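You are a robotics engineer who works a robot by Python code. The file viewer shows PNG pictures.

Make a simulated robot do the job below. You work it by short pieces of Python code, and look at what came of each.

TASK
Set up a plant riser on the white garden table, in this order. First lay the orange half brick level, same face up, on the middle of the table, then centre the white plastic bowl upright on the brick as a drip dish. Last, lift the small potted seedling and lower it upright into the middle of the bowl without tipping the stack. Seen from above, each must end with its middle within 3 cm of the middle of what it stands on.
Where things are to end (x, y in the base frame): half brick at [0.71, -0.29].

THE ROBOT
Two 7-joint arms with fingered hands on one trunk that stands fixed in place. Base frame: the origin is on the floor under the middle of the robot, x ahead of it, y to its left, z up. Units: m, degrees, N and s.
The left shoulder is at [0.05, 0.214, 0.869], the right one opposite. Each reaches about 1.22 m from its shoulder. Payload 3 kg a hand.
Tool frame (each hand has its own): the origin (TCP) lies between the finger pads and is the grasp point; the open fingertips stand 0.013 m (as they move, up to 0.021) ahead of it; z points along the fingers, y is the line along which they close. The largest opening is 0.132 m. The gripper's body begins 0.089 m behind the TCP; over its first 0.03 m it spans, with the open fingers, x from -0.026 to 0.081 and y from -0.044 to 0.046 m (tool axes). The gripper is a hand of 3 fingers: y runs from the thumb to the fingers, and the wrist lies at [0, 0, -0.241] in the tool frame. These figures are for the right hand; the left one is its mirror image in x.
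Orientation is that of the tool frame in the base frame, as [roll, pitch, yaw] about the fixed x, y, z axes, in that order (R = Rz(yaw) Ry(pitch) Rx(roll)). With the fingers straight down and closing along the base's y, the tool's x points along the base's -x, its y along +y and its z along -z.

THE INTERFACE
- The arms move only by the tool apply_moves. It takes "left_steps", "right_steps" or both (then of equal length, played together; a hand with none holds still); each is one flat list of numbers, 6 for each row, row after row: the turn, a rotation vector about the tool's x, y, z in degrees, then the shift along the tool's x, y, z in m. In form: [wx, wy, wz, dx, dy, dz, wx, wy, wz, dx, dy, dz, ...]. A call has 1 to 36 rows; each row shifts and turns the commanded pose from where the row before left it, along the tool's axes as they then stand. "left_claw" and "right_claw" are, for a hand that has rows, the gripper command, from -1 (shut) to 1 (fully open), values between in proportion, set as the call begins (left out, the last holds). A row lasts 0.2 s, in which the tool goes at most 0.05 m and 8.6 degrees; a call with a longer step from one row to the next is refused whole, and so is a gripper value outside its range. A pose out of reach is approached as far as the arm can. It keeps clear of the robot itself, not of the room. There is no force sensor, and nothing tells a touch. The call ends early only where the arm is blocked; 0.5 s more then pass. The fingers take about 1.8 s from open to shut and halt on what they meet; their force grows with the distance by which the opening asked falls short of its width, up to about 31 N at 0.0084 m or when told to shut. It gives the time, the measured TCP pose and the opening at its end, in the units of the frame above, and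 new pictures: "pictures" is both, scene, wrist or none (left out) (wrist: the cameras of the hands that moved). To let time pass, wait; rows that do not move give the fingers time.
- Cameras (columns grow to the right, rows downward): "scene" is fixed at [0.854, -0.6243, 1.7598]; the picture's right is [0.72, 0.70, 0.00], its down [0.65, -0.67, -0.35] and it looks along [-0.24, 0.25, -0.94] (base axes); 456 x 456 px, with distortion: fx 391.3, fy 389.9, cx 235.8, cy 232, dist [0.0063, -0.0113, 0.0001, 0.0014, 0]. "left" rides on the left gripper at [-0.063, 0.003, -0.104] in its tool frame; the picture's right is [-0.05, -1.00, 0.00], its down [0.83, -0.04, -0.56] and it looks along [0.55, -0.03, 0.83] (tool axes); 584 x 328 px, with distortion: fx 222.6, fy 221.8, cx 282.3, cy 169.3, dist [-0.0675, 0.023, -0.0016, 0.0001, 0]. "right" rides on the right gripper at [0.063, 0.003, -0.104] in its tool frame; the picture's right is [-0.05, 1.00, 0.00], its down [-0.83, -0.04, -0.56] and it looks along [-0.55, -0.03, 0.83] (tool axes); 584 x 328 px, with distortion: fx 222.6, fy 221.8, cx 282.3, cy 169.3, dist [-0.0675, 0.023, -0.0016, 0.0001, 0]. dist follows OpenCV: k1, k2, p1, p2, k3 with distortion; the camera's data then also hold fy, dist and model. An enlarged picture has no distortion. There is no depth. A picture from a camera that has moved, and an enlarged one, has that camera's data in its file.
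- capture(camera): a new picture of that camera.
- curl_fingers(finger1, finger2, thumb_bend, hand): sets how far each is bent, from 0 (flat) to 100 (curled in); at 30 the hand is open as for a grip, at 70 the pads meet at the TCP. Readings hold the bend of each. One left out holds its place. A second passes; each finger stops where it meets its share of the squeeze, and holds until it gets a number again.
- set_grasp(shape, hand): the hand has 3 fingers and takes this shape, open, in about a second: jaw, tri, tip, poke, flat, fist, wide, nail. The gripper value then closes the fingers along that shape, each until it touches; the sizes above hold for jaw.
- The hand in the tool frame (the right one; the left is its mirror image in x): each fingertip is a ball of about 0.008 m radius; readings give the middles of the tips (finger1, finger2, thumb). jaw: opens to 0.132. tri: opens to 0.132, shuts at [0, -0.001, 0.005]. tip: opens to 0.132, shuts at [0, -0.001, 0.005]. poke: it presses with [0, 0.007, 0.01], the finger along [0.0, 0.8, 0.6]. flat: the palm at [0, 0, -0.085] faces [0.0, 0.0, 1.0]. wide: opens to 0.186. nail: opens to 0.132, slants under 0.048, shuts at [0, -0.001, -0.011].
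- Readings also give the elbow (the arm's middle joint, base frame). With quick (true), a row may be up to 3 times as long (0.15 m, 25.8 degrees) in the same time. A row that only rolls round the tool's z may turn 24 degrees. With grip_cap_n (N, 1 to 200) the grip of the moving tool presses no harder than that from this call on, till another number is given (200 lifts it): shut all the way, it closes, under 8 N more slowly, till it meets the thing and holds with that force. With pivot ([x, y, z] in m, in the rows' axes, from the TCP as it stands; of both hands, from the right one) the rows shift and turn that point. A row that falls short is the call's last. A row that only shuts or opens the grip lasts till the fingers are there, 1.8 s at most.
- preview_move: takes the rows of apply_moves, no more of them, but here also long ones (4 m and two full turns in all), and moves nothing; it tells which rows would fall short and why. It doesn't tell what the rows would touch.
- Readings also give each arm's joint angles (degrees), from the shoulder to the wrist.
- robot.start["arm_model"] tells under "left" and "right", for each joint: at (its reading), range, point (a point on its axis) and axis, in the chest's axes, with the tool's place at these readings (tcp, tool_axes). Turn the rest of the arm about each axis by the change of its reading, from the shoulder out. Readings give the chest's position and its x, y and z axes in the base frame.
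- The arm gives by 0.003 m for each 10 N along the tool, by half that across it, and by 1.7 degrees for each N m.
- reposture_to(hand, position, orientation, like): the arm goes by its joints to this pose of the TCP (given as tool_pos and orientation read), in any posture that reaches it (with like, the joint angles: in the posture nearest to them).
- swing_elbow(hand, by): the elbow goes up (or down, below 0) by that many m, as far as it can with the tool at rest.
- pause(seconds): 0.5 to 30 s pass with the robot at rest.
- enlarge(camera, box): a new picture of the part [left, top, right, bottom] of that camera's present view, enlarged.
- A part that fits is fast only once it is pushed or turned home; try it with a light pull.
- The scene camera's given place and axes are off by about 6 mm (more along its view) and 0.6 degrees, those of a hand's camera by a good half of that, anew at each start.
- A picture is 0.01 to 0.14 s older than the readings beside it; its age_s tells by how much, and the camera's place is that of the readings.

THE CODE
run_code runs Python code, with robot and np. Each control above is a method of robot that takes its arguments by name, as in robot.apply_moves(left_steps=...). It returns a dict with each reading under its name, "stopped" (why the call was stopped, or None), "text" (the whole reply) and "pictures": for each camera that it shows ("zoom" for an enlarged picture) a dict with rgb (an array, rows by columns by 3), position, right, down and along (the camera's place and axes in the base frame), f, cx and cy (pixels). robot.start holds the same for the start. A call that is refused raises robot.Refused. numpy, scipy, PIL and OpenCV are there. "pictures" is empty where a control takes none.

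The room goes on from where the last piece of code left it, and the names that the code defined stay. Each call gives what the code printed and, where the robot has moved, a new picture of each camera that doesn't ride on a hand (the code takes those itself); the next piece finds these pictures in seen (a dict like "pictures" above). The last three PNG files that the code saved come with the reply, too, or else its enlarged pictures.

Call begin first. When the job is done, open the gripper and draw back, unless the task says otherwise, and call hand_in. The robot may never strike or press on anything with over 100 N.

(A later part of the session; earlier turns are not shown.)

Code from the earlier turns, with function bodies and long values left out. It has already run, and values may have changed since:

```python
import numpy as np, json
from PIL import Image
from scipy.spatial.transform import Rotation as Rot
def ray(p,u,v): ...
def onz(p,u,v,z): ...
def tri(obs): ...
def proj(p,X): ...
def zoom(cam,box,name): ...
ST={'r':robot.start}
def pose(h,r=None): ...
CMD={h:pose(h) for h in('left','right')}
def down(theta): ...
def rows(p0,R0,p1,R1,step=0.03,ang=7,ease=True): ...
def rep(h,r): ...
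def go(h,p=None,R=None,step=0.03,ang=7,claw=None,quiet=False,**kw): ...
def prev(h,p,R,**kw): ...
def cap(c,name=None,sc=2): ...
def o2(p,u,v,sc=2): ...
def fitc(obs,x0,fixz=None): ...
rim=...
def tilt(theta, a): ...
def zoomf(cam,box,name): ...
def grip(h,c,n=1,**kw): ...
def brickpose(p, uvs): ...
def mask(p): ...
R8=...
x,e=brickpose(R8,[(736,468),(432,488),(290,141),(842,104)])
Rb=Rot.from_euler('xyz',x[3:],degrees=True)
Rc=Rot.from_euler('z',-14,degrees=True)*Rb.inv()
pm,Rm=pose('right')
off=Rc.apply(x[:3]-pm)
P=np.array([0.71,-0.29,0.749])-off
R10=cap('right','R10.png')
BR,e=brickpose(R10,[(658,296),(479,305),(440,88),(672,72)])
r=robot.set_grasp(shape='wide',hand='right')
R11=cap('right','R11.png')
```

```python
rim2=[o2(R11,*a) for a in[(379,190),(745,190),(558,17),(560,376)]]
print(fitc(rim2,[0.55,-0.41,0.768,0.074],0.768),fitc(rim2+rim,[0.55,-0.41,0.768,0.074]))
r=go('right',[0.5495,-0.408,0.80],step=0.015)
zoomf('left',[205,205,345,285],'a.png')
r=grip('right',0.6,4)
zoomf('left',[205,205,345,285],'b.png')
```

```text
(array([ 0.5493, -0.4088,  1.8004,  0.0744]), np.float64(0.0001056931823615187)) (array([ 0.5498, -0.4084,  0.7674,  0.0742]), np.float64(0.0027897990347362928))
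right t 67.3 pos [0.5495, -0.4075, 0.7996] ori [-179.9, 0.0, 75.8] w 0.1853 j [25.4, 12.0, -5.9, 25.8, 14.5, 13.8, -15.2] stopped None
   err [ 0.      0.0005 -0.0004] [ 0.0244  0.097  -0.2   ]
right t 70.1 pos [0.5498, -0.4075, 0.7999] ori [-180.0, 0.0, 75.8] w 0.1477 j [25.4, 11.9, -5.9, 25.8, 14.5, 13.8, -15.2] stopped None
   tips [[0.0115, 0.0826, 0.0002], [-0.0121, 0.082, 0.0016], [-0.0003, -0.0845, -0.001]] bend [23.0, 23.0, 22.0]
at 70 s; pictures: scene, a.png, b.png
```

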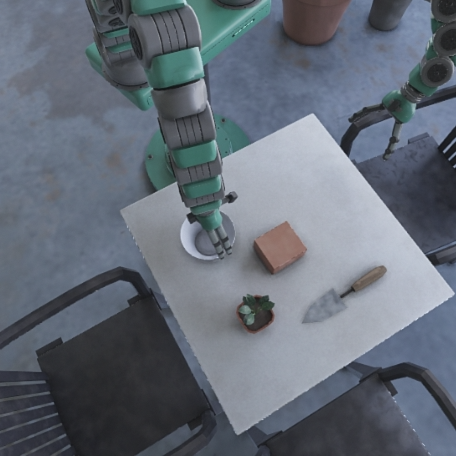

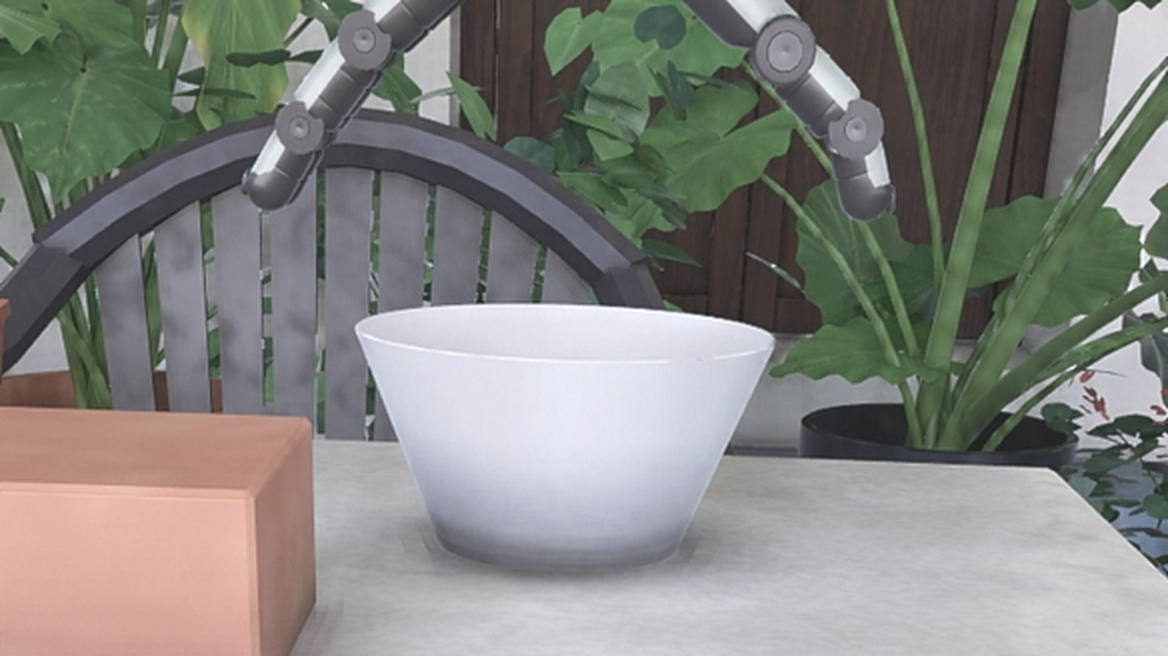

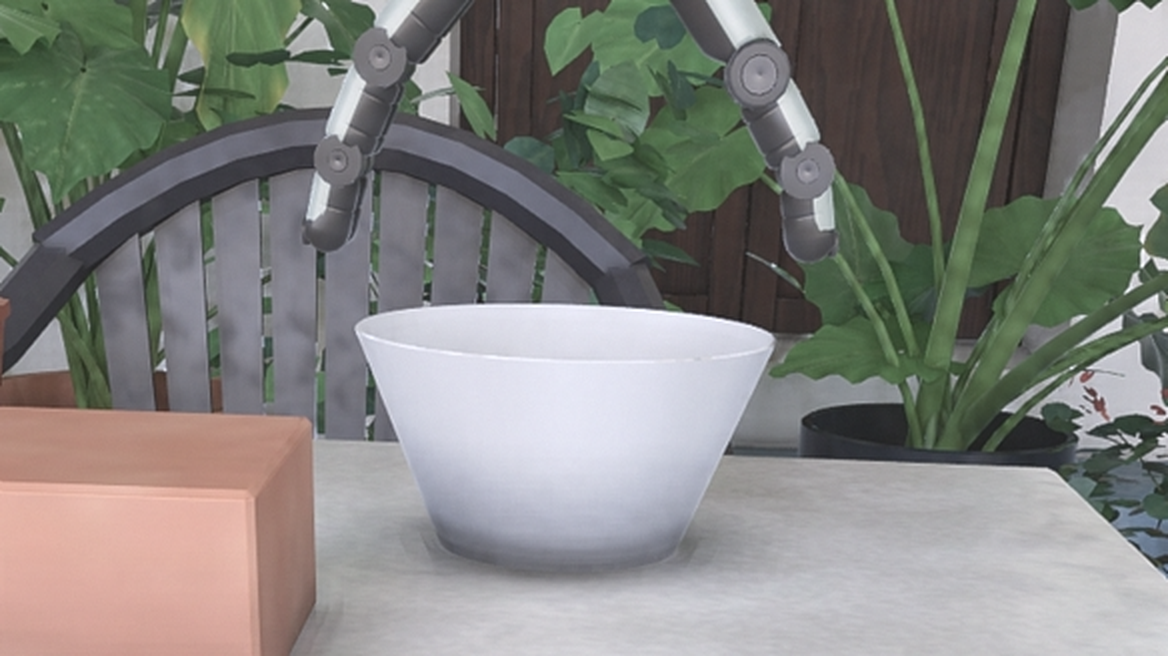

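```python
r=grip('right',0.9,3)
r=go('right',[0.5492,-0.4085,0.757],step=0.01)
zoomf('left',[205,205,345,285],'a.png')
r=grip('right',-1,6,grip_cap_n=10)
zoomf('left',[205,205,345,285],'b.png')
R12=cap('right','R12.png')
```

```text
right t 71.3 pos [0.5498, -0.4075, 0.7999] ori [-179.9, 0.0, 75.8] w 0.1766 j [25.4, 11.9, -5.9, 25.8, 14.5, 13.8, -15.2] stopped None
   tips [[0.0115, 0.0965, -0.0089], [-0.0118, 0.0968, -0.009], [0.0005, -0.0967, -0.0111]] bend [8.0, 8.0, 0.0]
right t 73.2 pos [0.5485, -0.4079, 0.7566] ori [-179.9, 0.0, 75.8] w 0.1768 j [25.0, 13.4, -5.5, 26.1, 14.3, 11.9, -15.4] stopped None
   err [-0.0007  0.0006 -0.0004] [ 0.0244  0.097  -0.2   ]
right t 76.2 pos [0.5494, -0.4076, 0.7583] ori [-179.9, 0.0, 75.8] w 0.1355 j [25.0, 13.4, -5.5, 26.1, 14.3, 11.9, -15.4] stopped None
   tips [[0.0117, 0.0778, 0.0034], [-0.0122, 0.0778, 0.0032], [0.0004, -0.0785, 0.0021]] bend [28.0, 28.0, 31.0]
at 76 s; pictures: scene, a.png, b.png, R12.png
```

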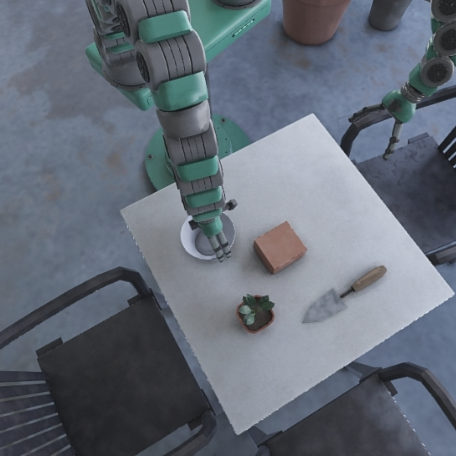

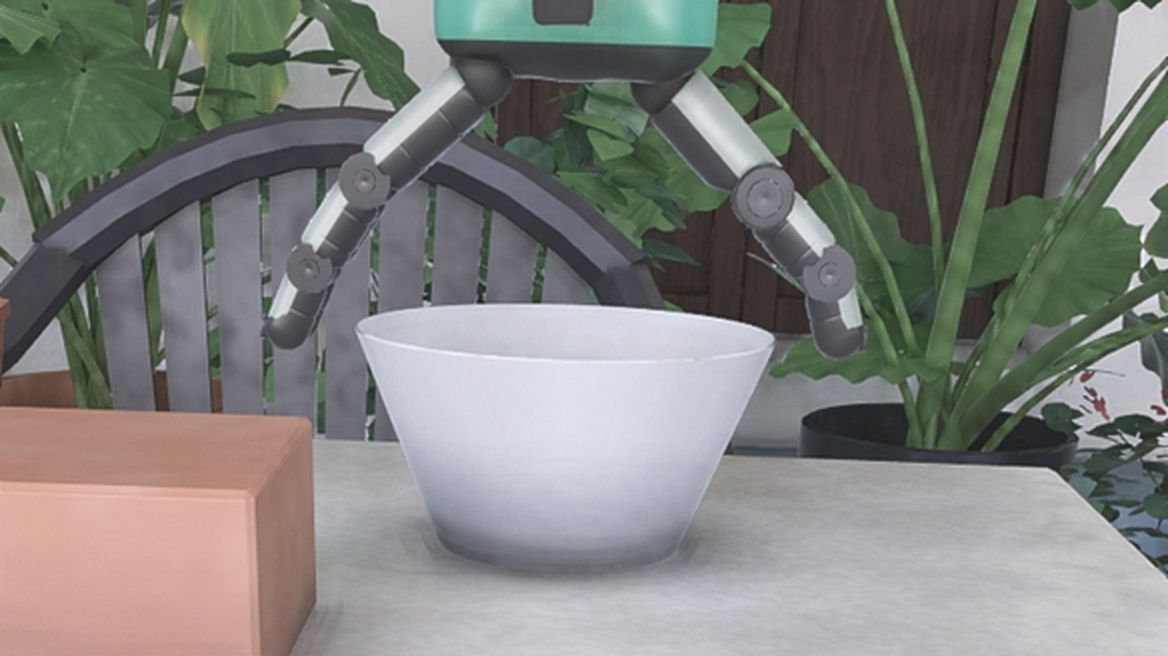

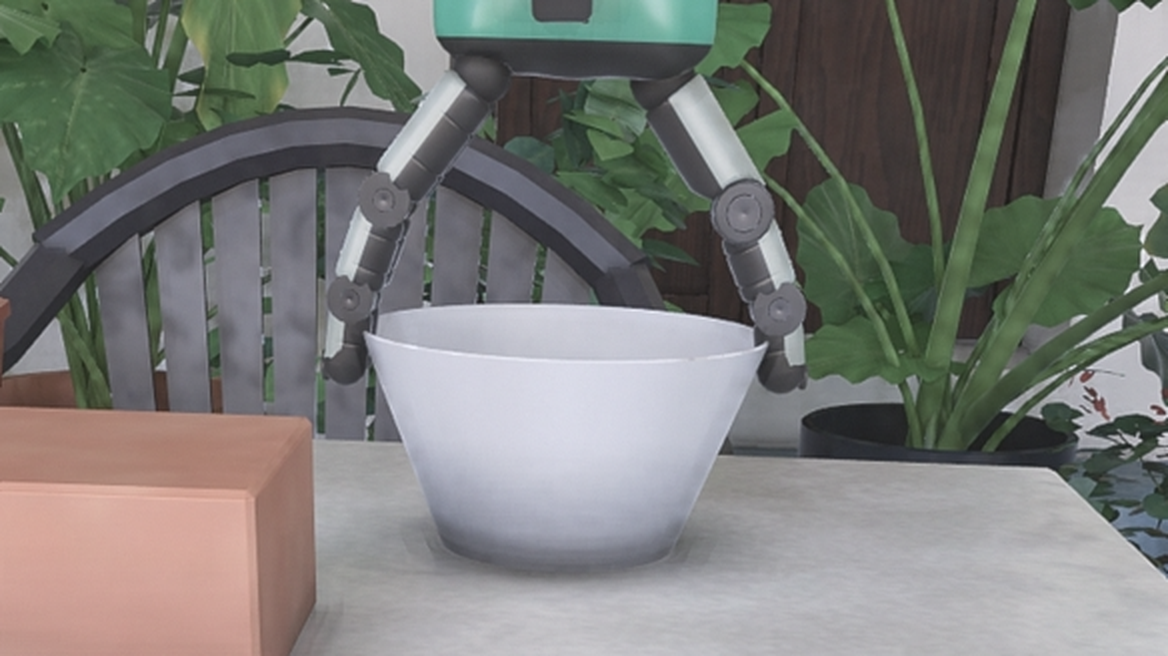

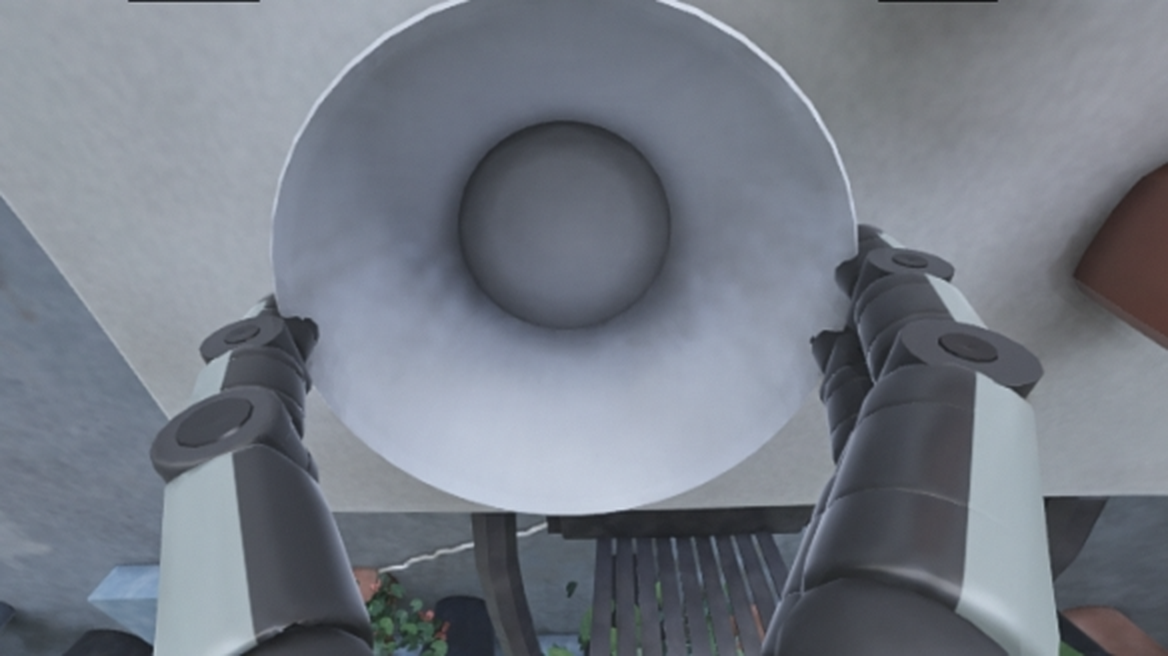

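```python
r=go('right',[0.5492,-0.4085,0.778],step=0.005)
zoomf('left',[205,205,345,285],'b.png')
R13=cap('right','R13.png')
```

```text
right t 78.1 pos [0.5498, -0.408, 0.7786] ori [-179.9, 0.0, 75.8] w 0.1348 j [25.2, 12.7, -5.6, 26.0, 14.1, 12.8, -15.3] stopped None
   err [0.0006 0.0005 0.0006] [ 0.0244  0.097  -0.2   ]
at 78 s; pictures: scene, b.png, R13.png
```

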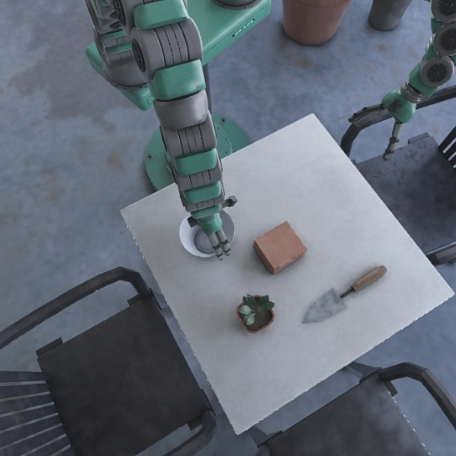

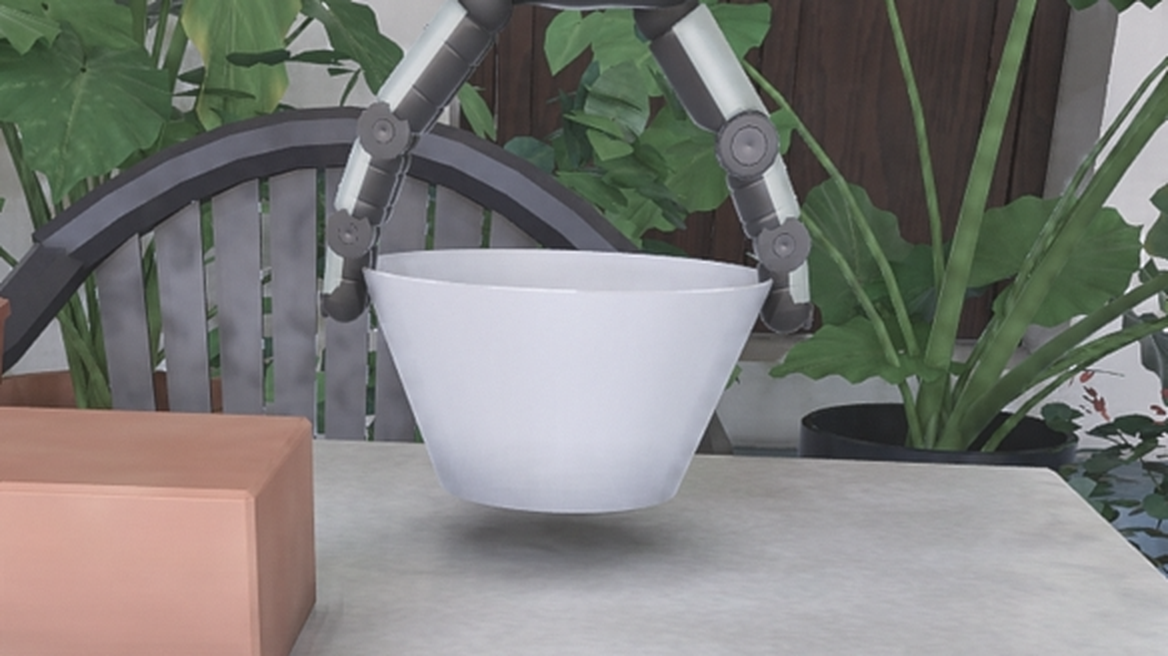

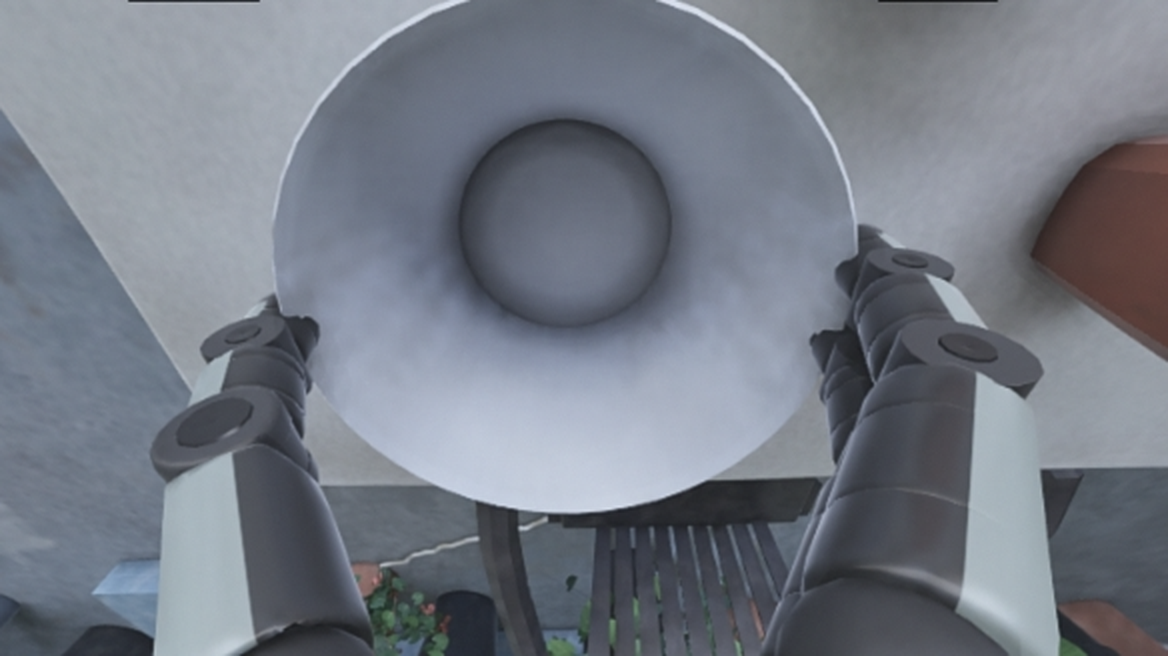

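```python
r=go('right',[0.5492,-0.4085,0.84],step=0.012)
r=go('right',[0.7095,-0.2905,0.84],step=0.015)
r=go('right',[0.7095,-0.2905,0.825],step=0.005)
zoomf('left',[255,195,385,275],'b.png')
R14=cap('right','R14.png')
```

```text
right t 80.4 pos [0.5504, -0.4075, 0.8382] ori [-180.0, 0.0, 75.8] w 0.1348 j [25.7, 10.7, -5.9, 25.2, 13.5, 15.7, -14.5] stopped None
   err [ 0.0012  0.001  -0.0018] [ 0.   0.  -0.2]
right t 84.1 pos [0.711, -0.2896, 0.8398] ori [-179.9, 0.1, 75.9] w 0.1309 j [21.2, 16.5, -12.0, 15.3, 16.4, 22.5, 5.1] stopped None
   err [ 0.0015  0.0009 -0.0002] [-0.0727  0.1213 -0.1001]
right t 85.9 pos [0.7122, -0.289, 0.824] ori [-179.8, 0.0, 75.8] w 0.1315 j [21.0, 16.9, -12.0, 15.5, 16.4, 21.9, 5.2] stopped None
   err [ 0.0027  0.0015 -0.001 ] [ 0.0487  0.194  -0.2   ]
at 86 s; pictures: scene, b.png, R14.png
```

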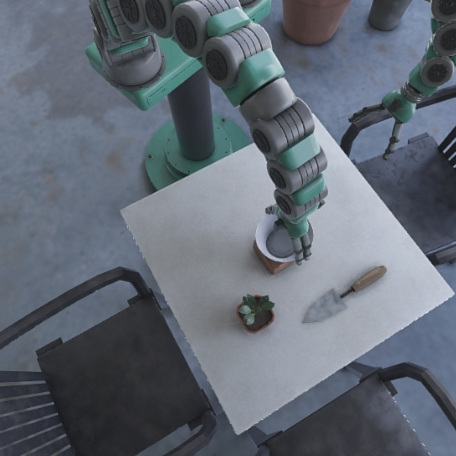

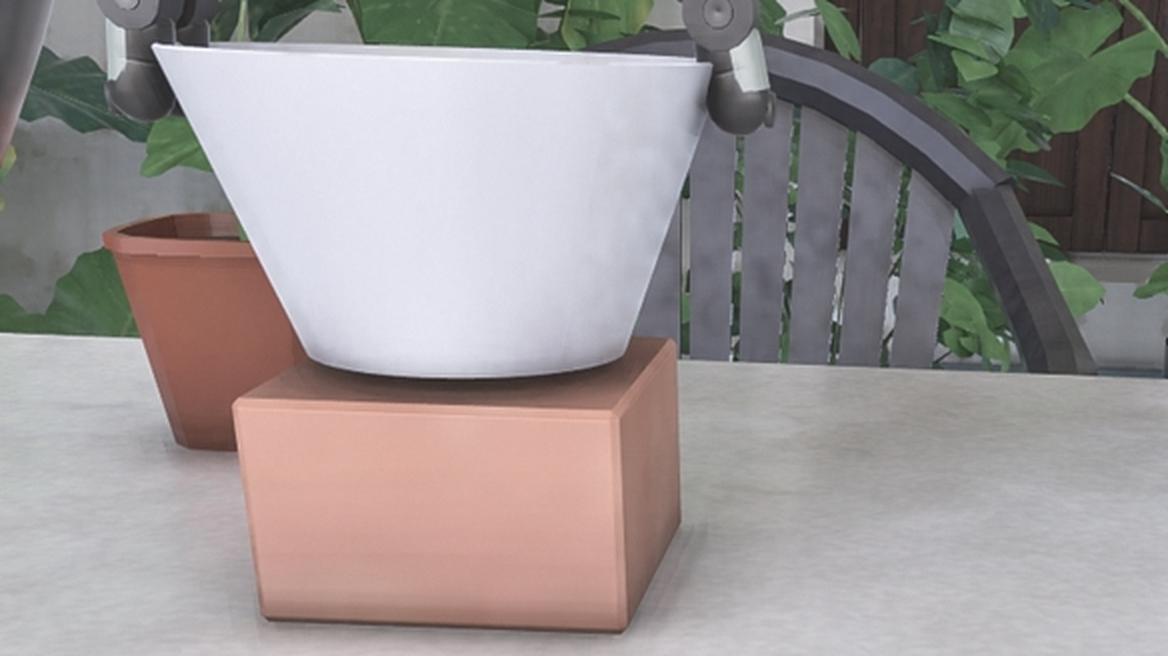

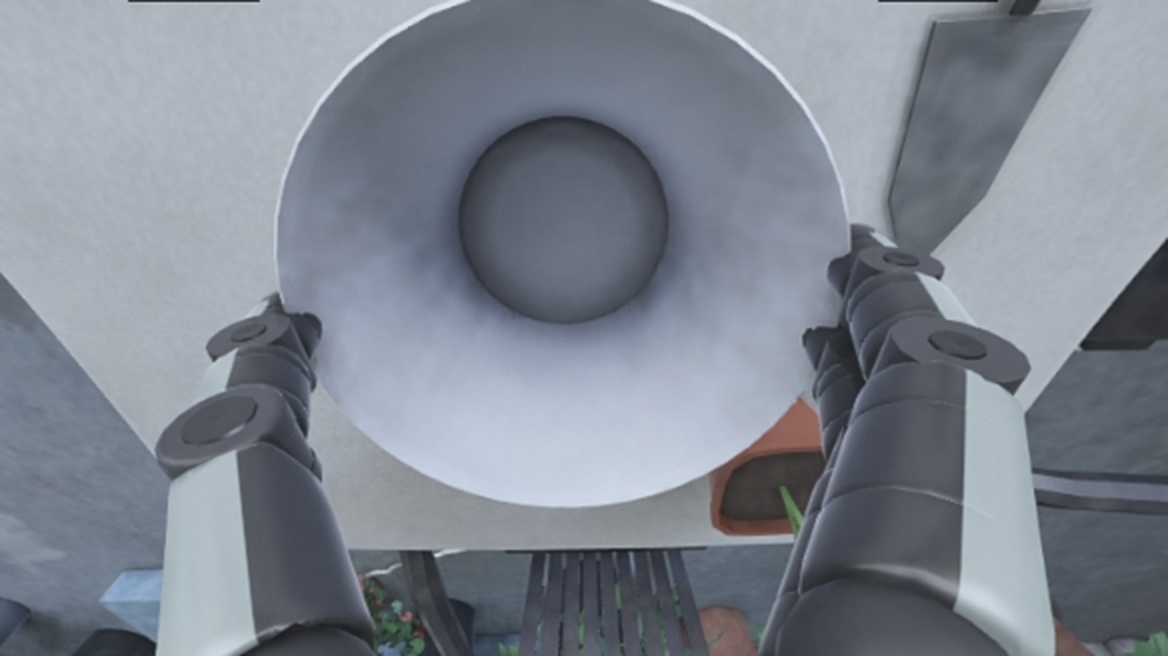

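```python
r=go('right',[0.7082,-0.2918,0.822],step=0.003)
r=go('right',[0.7082,-0.2918,0.8155],step=0.002)
zoomf('left',[255,195,385,275],'a.png')
R15=cap('right','R15.png')
```

```text
right t 86.6 pos [0.7102, -0.2902, 0.8221] ori [-180.0, 0.0, 75.9] w 0.1315 j [21.0, 16.9, -12.0, 15.7, 16.5, 21.6, 4.9] stopped None
   err [0.002  0.0016 0.0001] [ 0.   0.  -0.1]
right t 88.2 pos [0.7101, -0.2909, 0.8177] ori [-179.9, 0.0, 75.8] w 0.1317 j [21.0, 17.0, -12.0, 15.7, 16.4, 21.6, 5.0] stopped None
   err [0.0019 0.0009 0.0022] [ 0.0244  0.097  -0.2   ]
at 88 s; pictures: scene, a.png, R15.png
```

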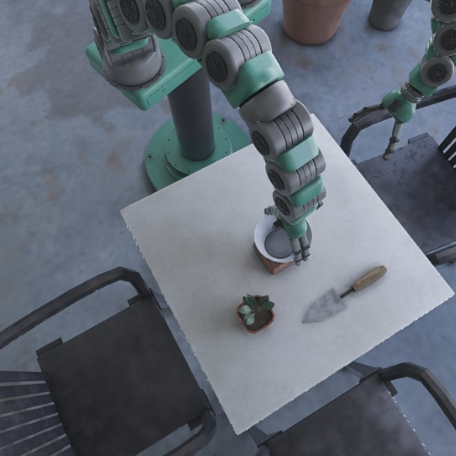

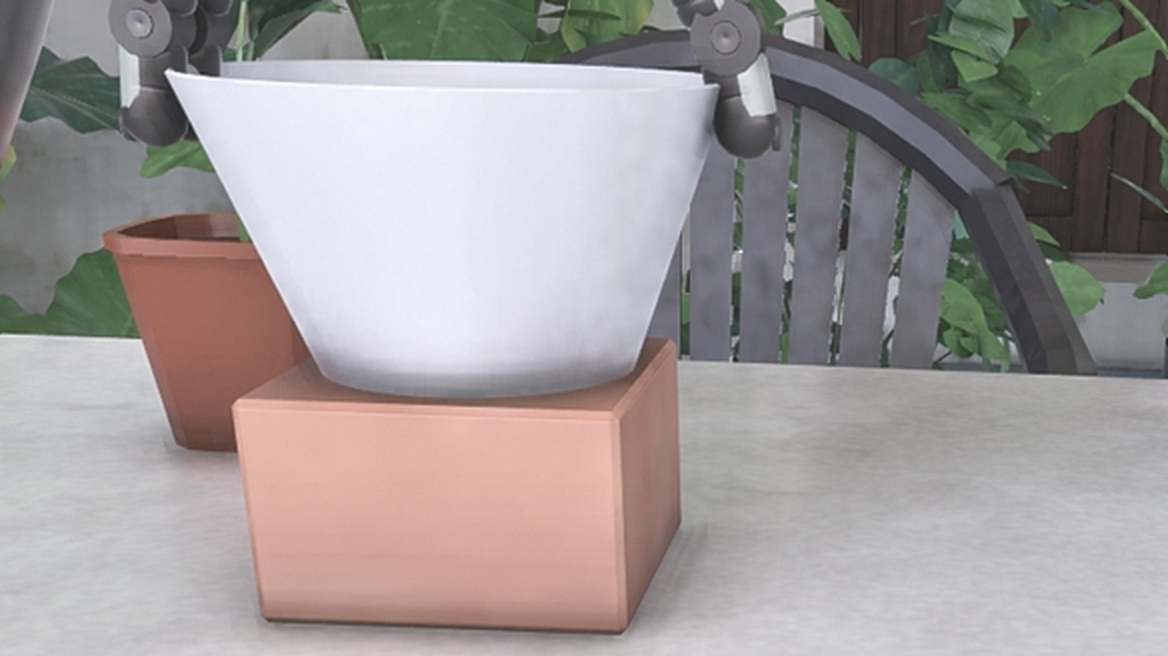

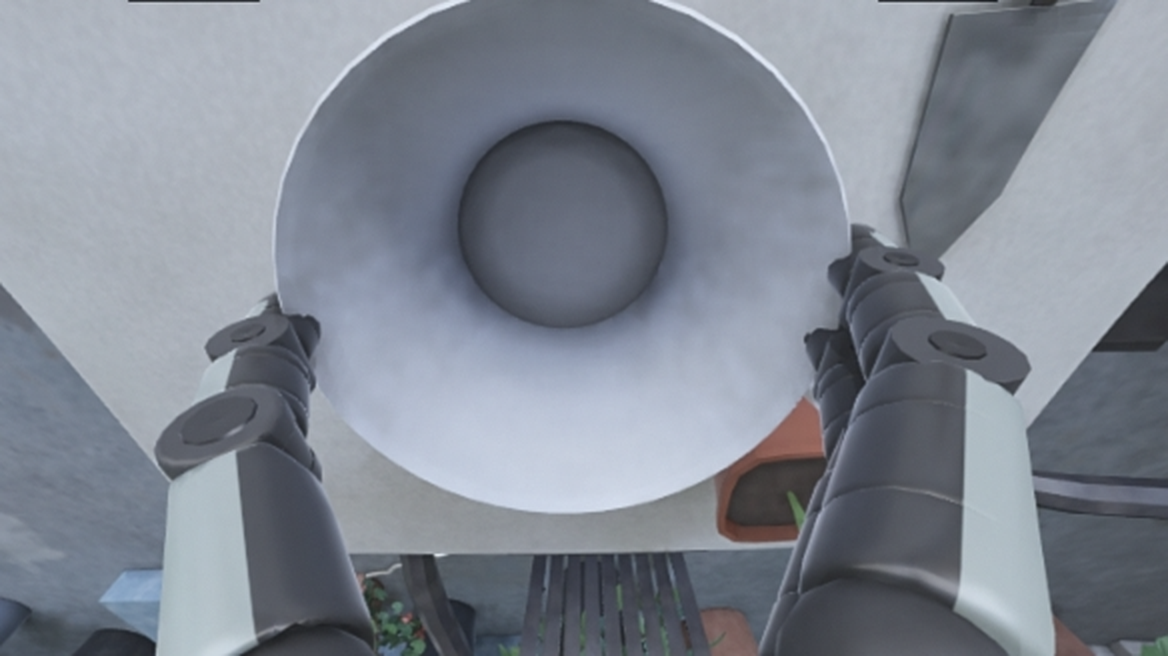

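```python
r=grip('right',0.65,3)
r=grip('right',0.95,3)
r=go('right',[0.7082,-0.2918,0.90],step=0.015)
R16=cap('right','R16.png')
zoomf('left',[255,195,385,275],'a.png')
```

```text
right t 89.9 pos [0.7099, -0.2906, 0.8144] ori [180.0, -0.1, 75.8] w 0.1526 j [21.0, 17.0, -12.0, 15.9, 16.5, 21.3, 4.8] stopped None
   tips [[0.0115, 0.0845, -0.0013], [-0.012, 0.0858, -0.0002], [0.0003, -0.086, -0.0023]] bend [20.0, 20.0, 18.0]
right t 91.1 pos [0.7099, -0.2906, 0.8144] ori [180.0, -0.1, 75.8] w 0.1814 j [21.0, 17.0, -12.0, 15.9, 16.5, 21.3, 4.8] stopped None
   tips [[0.0121, 0.1004, -0.0108], [-0.0119, 0.0993, -0.0109], [0.0001, -0.1001, -0.0146]] bend [5.0, 5.0, 0.0]
right t 93.4 pos [0.7086, -0.2909, 0.9] ori [180.0, -0.1, 75.9] w 0.1814 j [21.0, 15.4, -11.0, 14.2, 15.6, 25.1, 5.4] stopped None
   err [0.0004 0.0009 0.    ] [ 0.097  -0.0243 -0.1   ]
at 93 s; pictures: scene, R16.png, a.png
```

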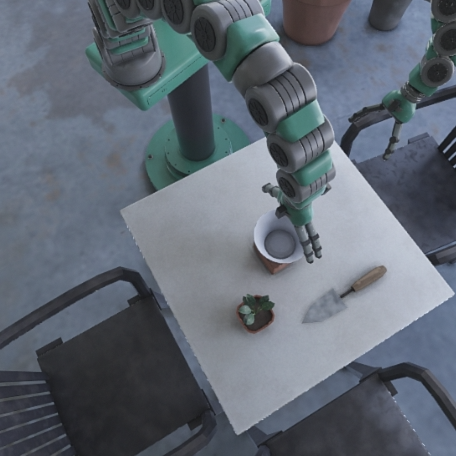

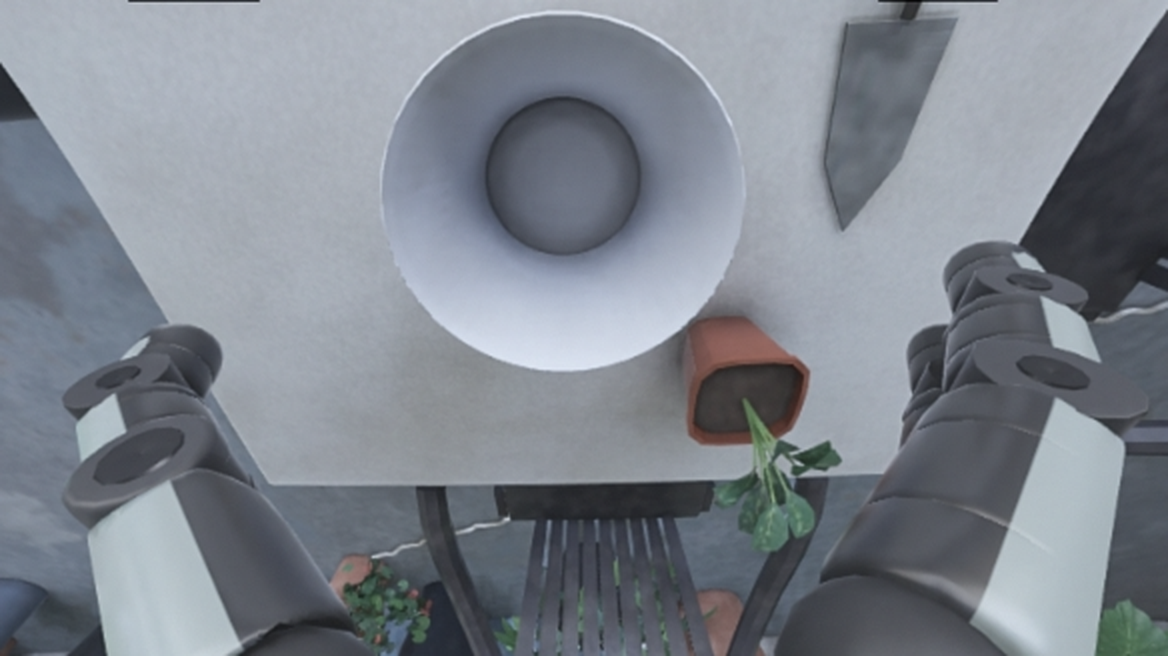

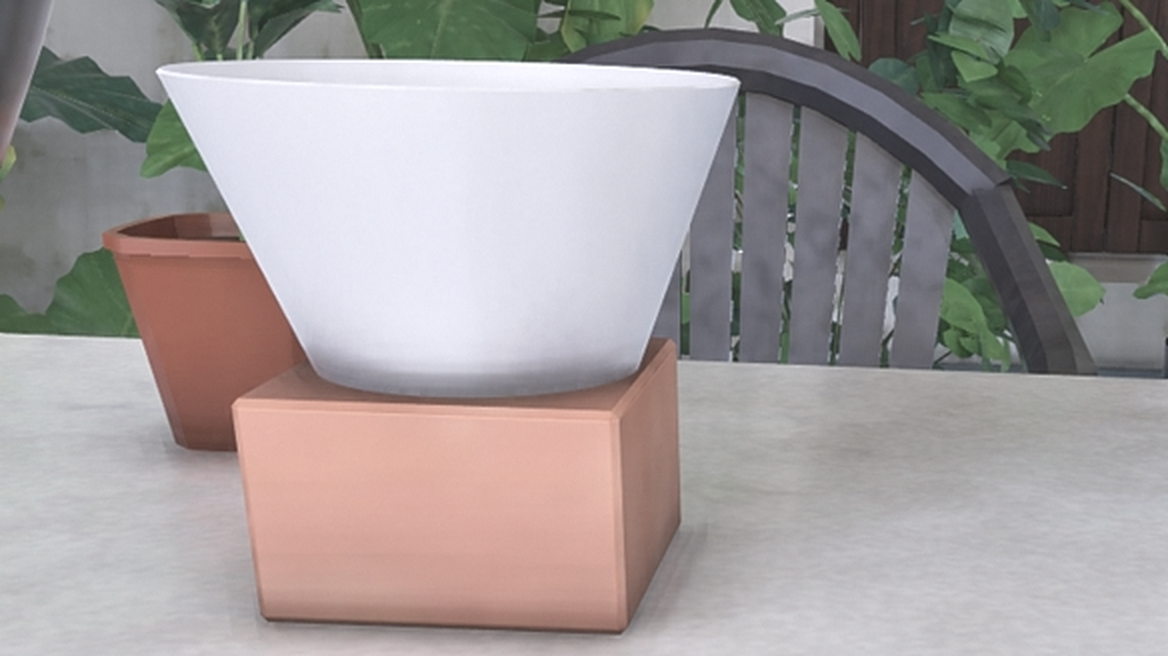

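```python
rim3=[o2(R16,*a) for a in[(381,187),(745,187),(560,11),(561,372)]]
print(fitc(rim3,[0.71,-0.29,0.825,0.074],0.825))
print(fitc([o2(R16,*a) for a in[(486,175),(641,175),(563,96),(563,255)]],[0.71,-0.29,0.753,0.04],0.753))
r=robot.set_grasp(shape='jaw',hand='right');ST['r']=r
def zoom2(cam,box,name):
    z=robot.enlarge(camera=cam,box=box)['pictures']['zoom']
    im=Image.fromarray(z['rgb']);im.resize((im.width*2,im.height*2),Image.LANCZOS).save(name); return z
def zat(cam,X,half,name):
    p=cap(cam); u,v=proj(p,X)[0]
    H,W=p['rgb'].shape[:2]
    hw=half*W/H
    l=min(max(u-hw,0),W-2*hw);t=min(max(v-half,0),H-2*half)
    return zoom2(cam,[int(l),int(t),int(l+2*hw),int(t+2*half)],name)
r=go('right',[0.76,-0.33,0.90],down(-14))
P1=zat('right',[0.789,-0.476,0.79],70,'p1.png')
r=go('right',[0.72,-0.42,0.93],down(-14))
r=go('right',[0.68,-0.44,0.90],down(45))
P2=zat('right',[0.789,-0.476,0.79],75,'p2.png')
r=go('right',[0.77,-0.47,0.92],down(45))
P3=zat('right',[0.789,-0.476,0.82],75,'p3.png')
```

```text
(array([ 0.7101, -0.2909,  0.825 ,  0.0751]), np.float64(0.00034354085738935725))
(array([ 0.7104, -0.2898,  0.753 ,  0.0429]), np.float64(0.00022221530385456434))
right t 95.9 pos [0.7594, -0.3296, 0.8996] ori [-179.9, 0.1, 75.7] w 0.1321 j [27.2, 19.3, -12.2, 8.2, 12.7, 29.2, 7.4] stopped None
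   err [-0.0006  0.0004 -0.0004] [-0.0725  0.1214 -0.3001]
right t 97.7 pos [0.7208, -0.4195, 0.9289] ori [180.0, 0.0, 75.8] w 0.1321 j [30.6, 17.5, -9.3, 9.9, 11.3, 28.9, -2.1] stopped None
   err [ 0.0008  0.0005 -0.0011] [-0.  -0.  -0.2]
right t 100.5 pos [0.6804, -0.4386, 0.8988] ori [179.9, 0.1, 135.0] w 0.1321 j [30.5, 15.8, -8.3, 14.1, 11.6, 25.1, -66.1] stopped None
   err [ 0.0004  0.0014 -0.0012] [ 0.     -0.1414  0.0001]
right t 102.4 pos [0.7696, -0.4686, 0.9194] ori [-180.0, -0.1, 134.8] w 0.1321 j [31.8, 23.5, -7.8, 1.1, 5.4, 34.8, -60.5] stopped None
   err [-0.0004  0.0014 -0.0006] [ 0.0708  0.0706 -0.2   ]
at 102 s; pictures: scene, p1.png, p2.png, p3.png
```

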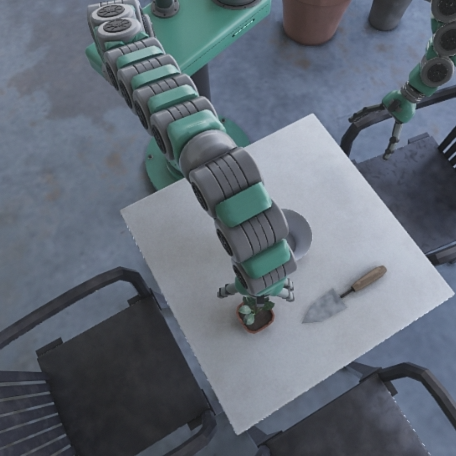

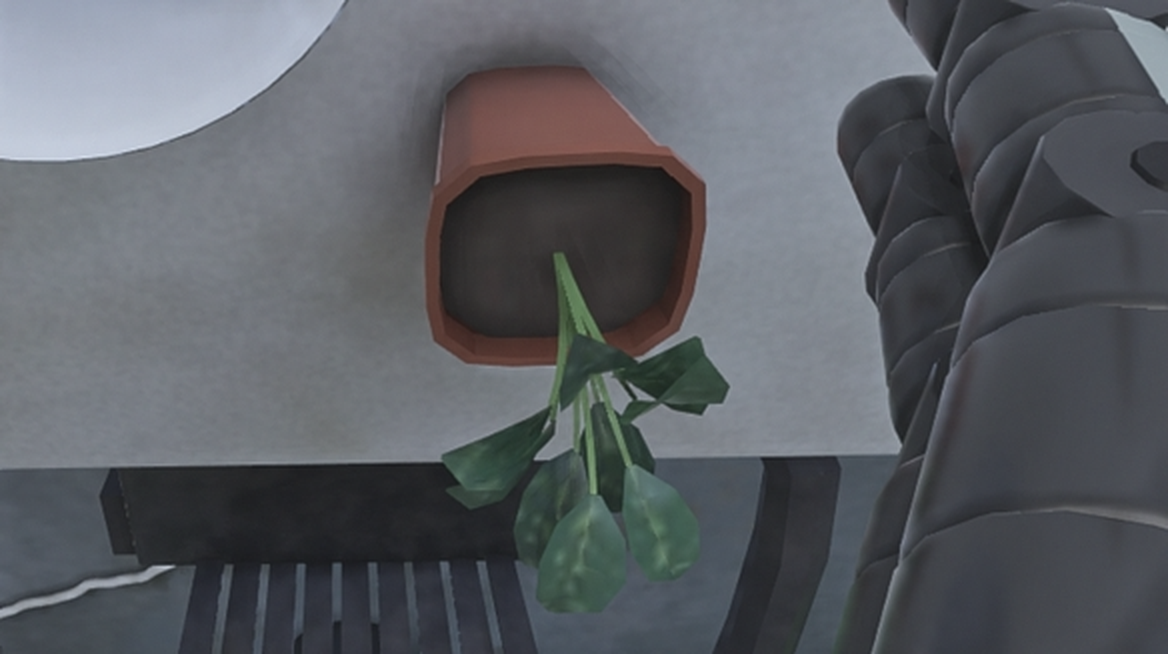

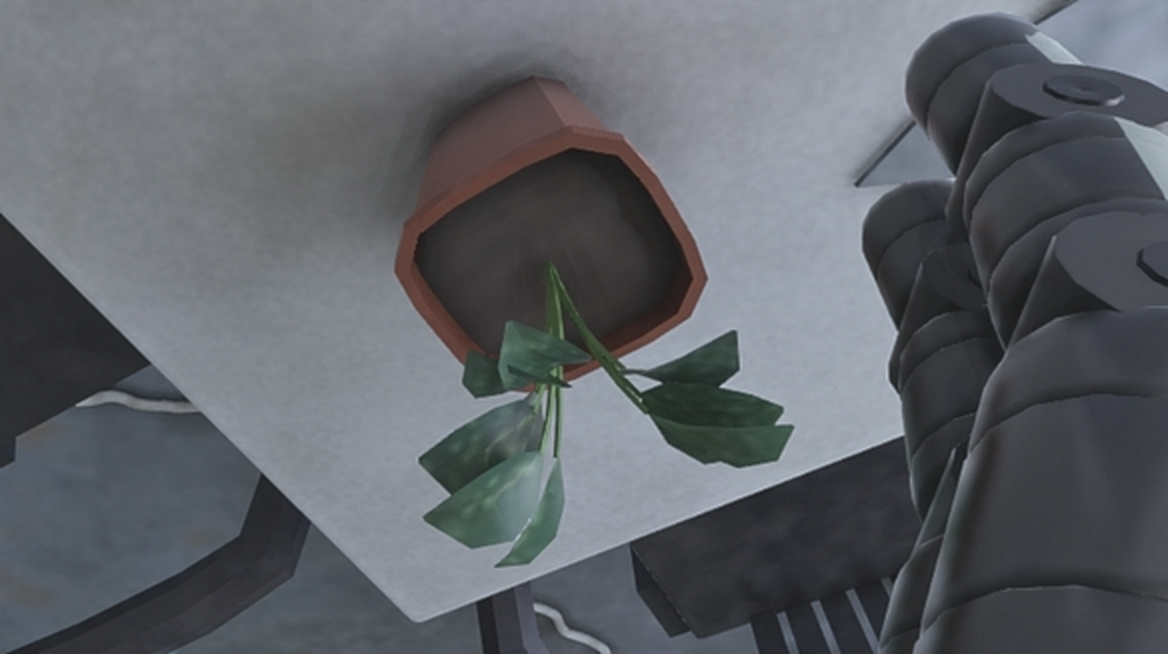

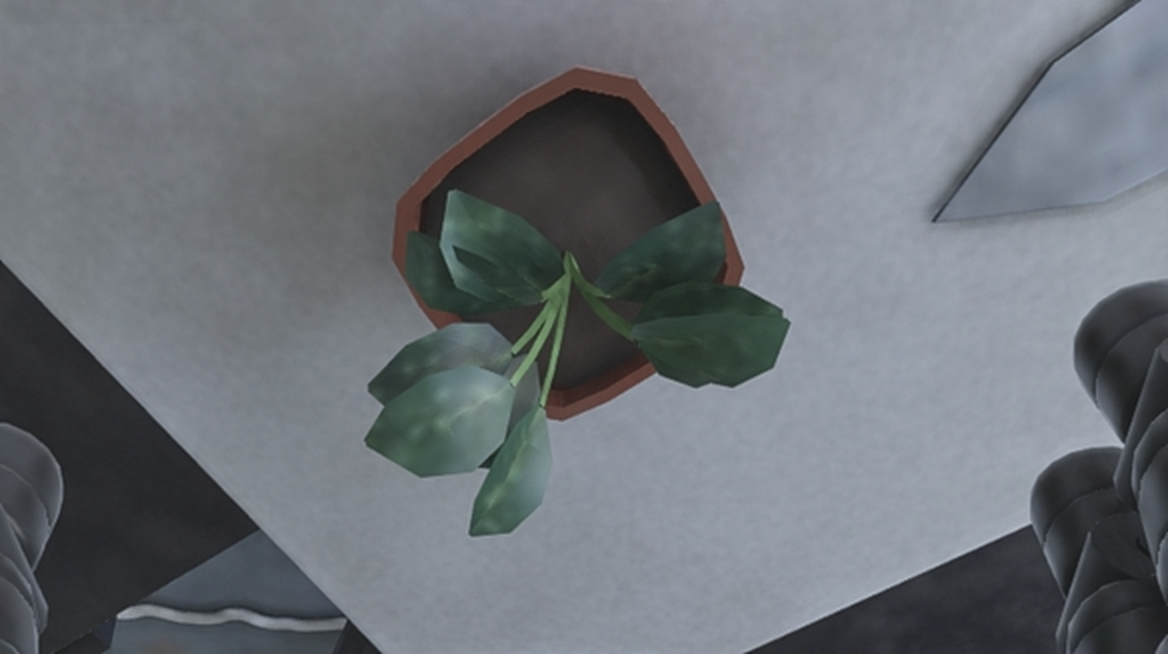

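```python
def T(*a): 
    x,e=tri([o2(p,u,v) for p,u,v in a]);return x,max(e)
soil=T((P1,559,254),(P2,552,264),(P3,568,254));print('soil',soil)
print('rim')
rimv=[T((P1,435,192),(P2,572,132),(P3,578,68)),T((P1,474,165),(P2,624,140),(P3,637,80)),T((P1,706,185),(P2,690,318)),T((P1,671,155),(P2,707,280),(P3,744,268)),T((P1,434,341),(P2,405,228),(P3,397,205)),T((P1,467,363),(P2,395,273),(P3,392,258))]
for v in rimv: print(v)
print('leaves')
lv=[T((P1,729,388),(P2,793,426),(P3,790,322)),T((P1,697,337),(P2,783,407),(P3,781,309)),T((P1,576,335),(P2,736,331),(P3,718,203)),
T((P1,443,457),(P2,508,321),(P3,450,190)),T((P2,469,352),(P3,411,232),(P1,447,490)),T((P2,423,518),(P3,365,441),(P1,570,612)),T((P2,419,460),(P3,368,388)),T((P2,496,566),(P3,471,535),(P1,668,580)),T((P2,559,459),(P3,542,405),(P1,630,466)),T((P2,540,452),(P3,513,384),(P1,594,494)),T((P2,740,467),(P3,733,387)),T((P2,472,547),(P3,420,476))]
for v in lv: print(v, 'rel',v[0]-[0.789,-0.476,0.767])
print('bottom',[onz(*o2(P1,*a),0.691) for a in[(447,95),(470,74),(540,66),(585,68)]],[onz(*o2(P2,*a),0.691) for a in[(534,77),(561,81),(437,139)]])
```

```text
soil (array([ 0.7895, -0.479 ,  0.7554]), 0.0017)
rim
(array([ 0.7581, -0.4423,  0.7582]), 0.0014)
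(array([ 0.771 , -0.4342,  0.76  ]), 0.0021)
(array([ 0.8362, -0.4612,  0.7609]), 0.0008)
(array([ 0.8271, -0.4477,  0.7611]), 0.0009)
(array([ 0.7438, -0.4991,  0.7601]), 0.0015)
(array([ 0.7519, -0.5121,  0.7608]), 0.0014)
leaves
(array([ 0.8105, -0.441 ,  0.8491]), 0.006) rel [0.0215 0.035  0.0821]
(array([ 0.811 , -0.4408,  0.8379]), 0.0017) rel [0.022  0.0352 0.0709]
(array([ 0.7859, -0.4351,  0.8355]), 0.0011) rel [-0.0031  0.0409  0.0685]
(array([ 0.7464, -0.4688,  0.8335]), 0.0017) rel [-0.0426  0.0072  0.0665]
(array([ 0.7451, -0.48  ,  0.835 ]), 0.0013) rel [-0.0439 -0.004   0.068 ]
(array([ 0.7653, -0.5176,  0.8489]), 0.0039) rel [-0.0237 -0.0416  0.0819]
(array([ 0.7568, -0.5101,  0.8399]), 0.0002) rel [-0.0322 -0.0341  0.0729]
(array([ 0.7955, -0.522 ,  0.8442]), 0.0004) rel [ 0.0065 -0.046   0.0772]
(array([ 0.792 , -0.4932,  0.8284]), 0.0014) rel [ 0.003  -0.0172  0.0614]
(array([ 0.7811, -0.491 ,  0.8357]), 0.0015) rel [-0.0079 -0.015   0.0687]
(array([ 0.8121, -0.4569,  0.8448]), 0.0004) rel [0.0231 0.0191 0.0778]
(array([ 0.7737, -0.5105,  0.857 ]), 0.0003) rel [-0.0153 -0.0345  0.09  ]
bottom [array([ 0.7682, -0.4505,  0.691 ]), array([ 0.778 , -0.4446,  0.691 ]), array([ 0.8022, -0.4487,  0.691 ]), array([ 0.8173, -0.4542,  0.691 ])] [array([ 0.7645, -0.451 ,  0.691 ]), array([ 0.7727, -0.4456,  0.691 ]), array([ 0.7557, -0.4917,  0.691 ])]
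at 102 s; pictures: none, as the robot has not moved
```

```python
r=go('right',[0.68,-0.36,0.94],down(10),step=0.04)
r=go('right',[0.62,-0.10,0.90],down(-15),step=0.04)
r=go('right',[0.62,-0.08,0.80],down(-15),step=0.03)
def cl(w): return w/0.132*2-1
r=grip('right',cl(0.080),5); F1r=r
F1=zoomf('left',[200,200,360,300],'a.png')
r=grip('right',cl(0.090),3); F2r=r
F2=zoomf('left',[200,200,360,300],'b.png')
print(F1['rgb'].shape)
```

```text
right t 104.6 pos [0.6795, -0.3587, 0.939] ori [180.0, -0.1, 99.9] w 0.1321 j [23.8, 13.9, -8.3, 15.0, 12.7, 25.9, -25.2] stopped None
   err [-0.0005  0.0013 -0.001 ] [ 0.0985  0.0173 -0.1   ]
right t 107.0 pos [0.6228, -0.0985, 0.8992] ori [-179.9, 0.2, 74.6] w 0.1321 j [5.7, 10.8, -16.2, 20.0, 29.6, 22.1, 15.5] stopped None
   err [ 0.0028  0.0015 -0.0008] [-0.1668  0.1489 -0.4002]
right t 108.9 pos [0.623, -0.0797, 0.8004] ori [180.0, 0.2, 74.6] w 0.1321 j [3.9, 13.4, -18.0, 21.3, 33.8, 17.9, 15.1] stopped None
   err [0.003  0.0003 0.0004] [-0.193   0.0524 -0.4   ]
right t 111.2 pos [0.6227, -0.0797, 0.8003] ori [-179.9, 0.2, 74.6] w 0.08 j [3.9, 13.4, -18.0, 21.3, 33.8, 17.9, 15.1] stopped None
   tips [[0.0122, 0.0485, 0.005], [-0.012, 0.048, 0.0047], [-0.0002, -0.0492, 0.0036]] bend [46.0, 46.0, 46.0]
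right t 112.4 pos [0.6227, -0.0796, 0.8003] ori [-179.9, 0.2, 74.6] w 0.0882 j [3.9, 13.4, -18.0, 21.3, 33.8, 17.9, 15.1] stopped None
   tips [[0.0123, 0.0524, 0.0049], [-0.0119, 0.0521, 0.0055], [0.0001, -0.0542, 0.0048]] bend [43.0, 43.0, 44.0]
(327, 584, 3)
at 112 s; pictures: scene, a.png, b.png
```

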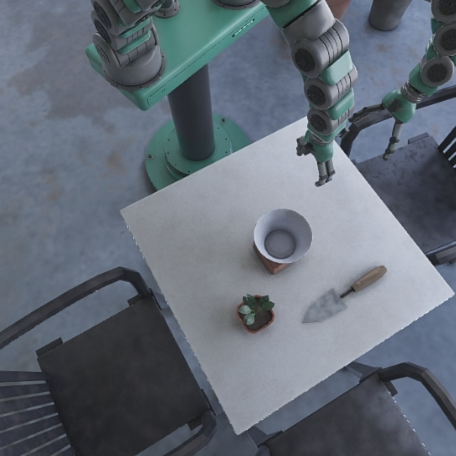

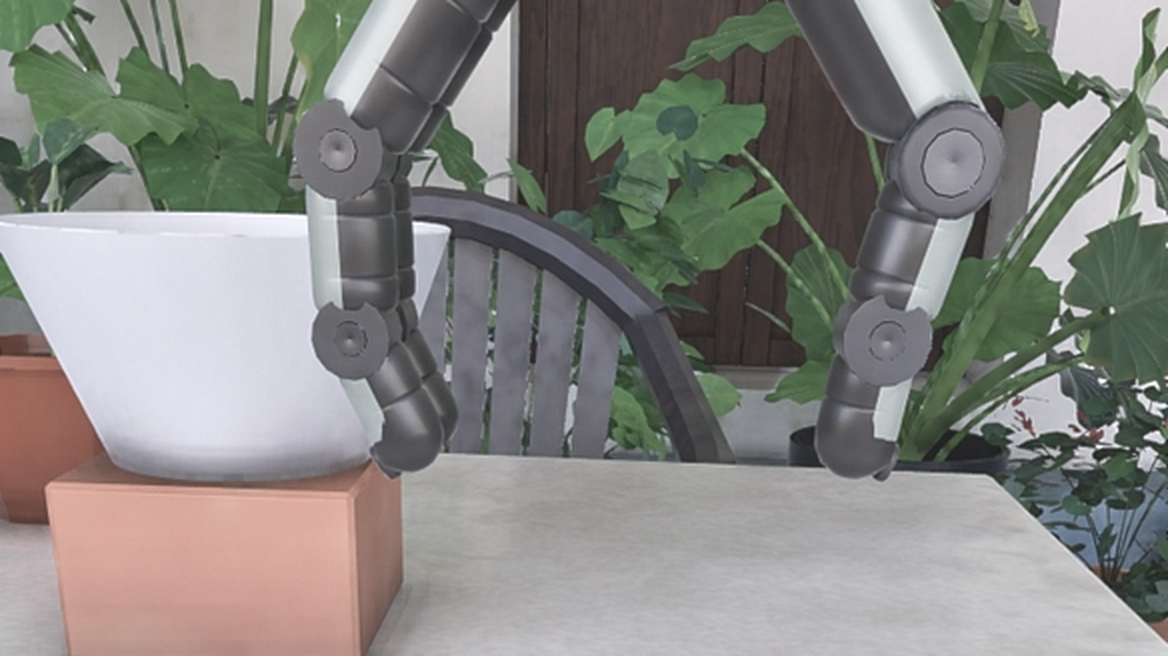

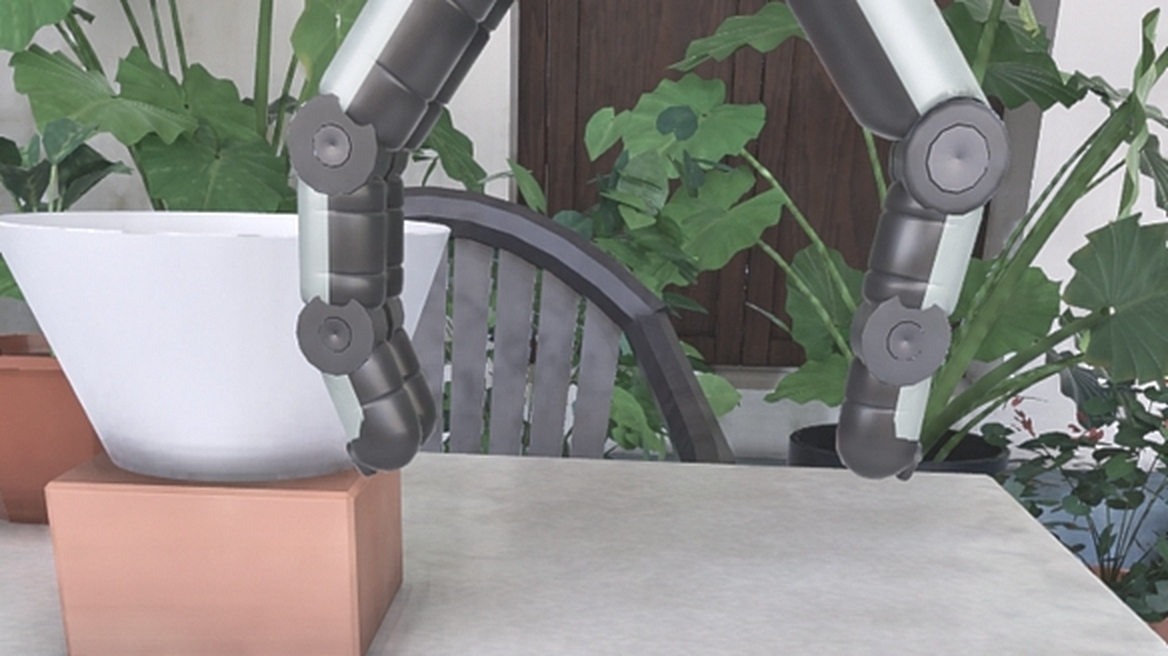

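```python
def unflip(z,u,v):
    H,W=z['rgb'].shape[:2]
    return W-1-((u+0.5)*W/1168-0.5), H-1-((v+0.5)*H/656-0.5)
def toolpt(z,r,u,v,x):
    p,R=pose('right',r);o,d=ray(z,*unflip(z,u,v));o=R.inv().apply(o-p);d=R.inv().apply(d)
    return o+d*(x-o[0])/d[0]
for z,r_,pts in((F1,F1r,[(407,437,.012),(349,340,.021),(338,150,.022),(854,440,0),(887,342,.01),(952,160,.012)]),(F2,F2r,[(386,435,.012),(333,335,.021),(330,145,.022),(876,440,0),(905,342,.01),(957,155,.012)])):
    print(np.array([toolpt(z,r_,*a) for a in pts]))
```

```text
[[ 0.012   0.0482  0.0058]
 [ 0.021   0.058  -0.0143]
 [ 0.022   0.0583 -0.0483]
 [ 0.     -0.0478  0.0052]
 [ 0.01   -0.0508 -0.0161]
 [ 0.012  -0.0586 -0.0496]]
[[ 0.012   0.0526  0.0056]
 [ 0.021   0.0611 -0.0152]
 [ 0.022   0.0598 -0.0491]
 [ 0.     -0.0526  0.0051]
 [ 0.01   -0.0544 -0.0162]
 [ 0.012  -0.0595 -0.0505]]
at 112 s; pictures: none, as the robot has not moved
```

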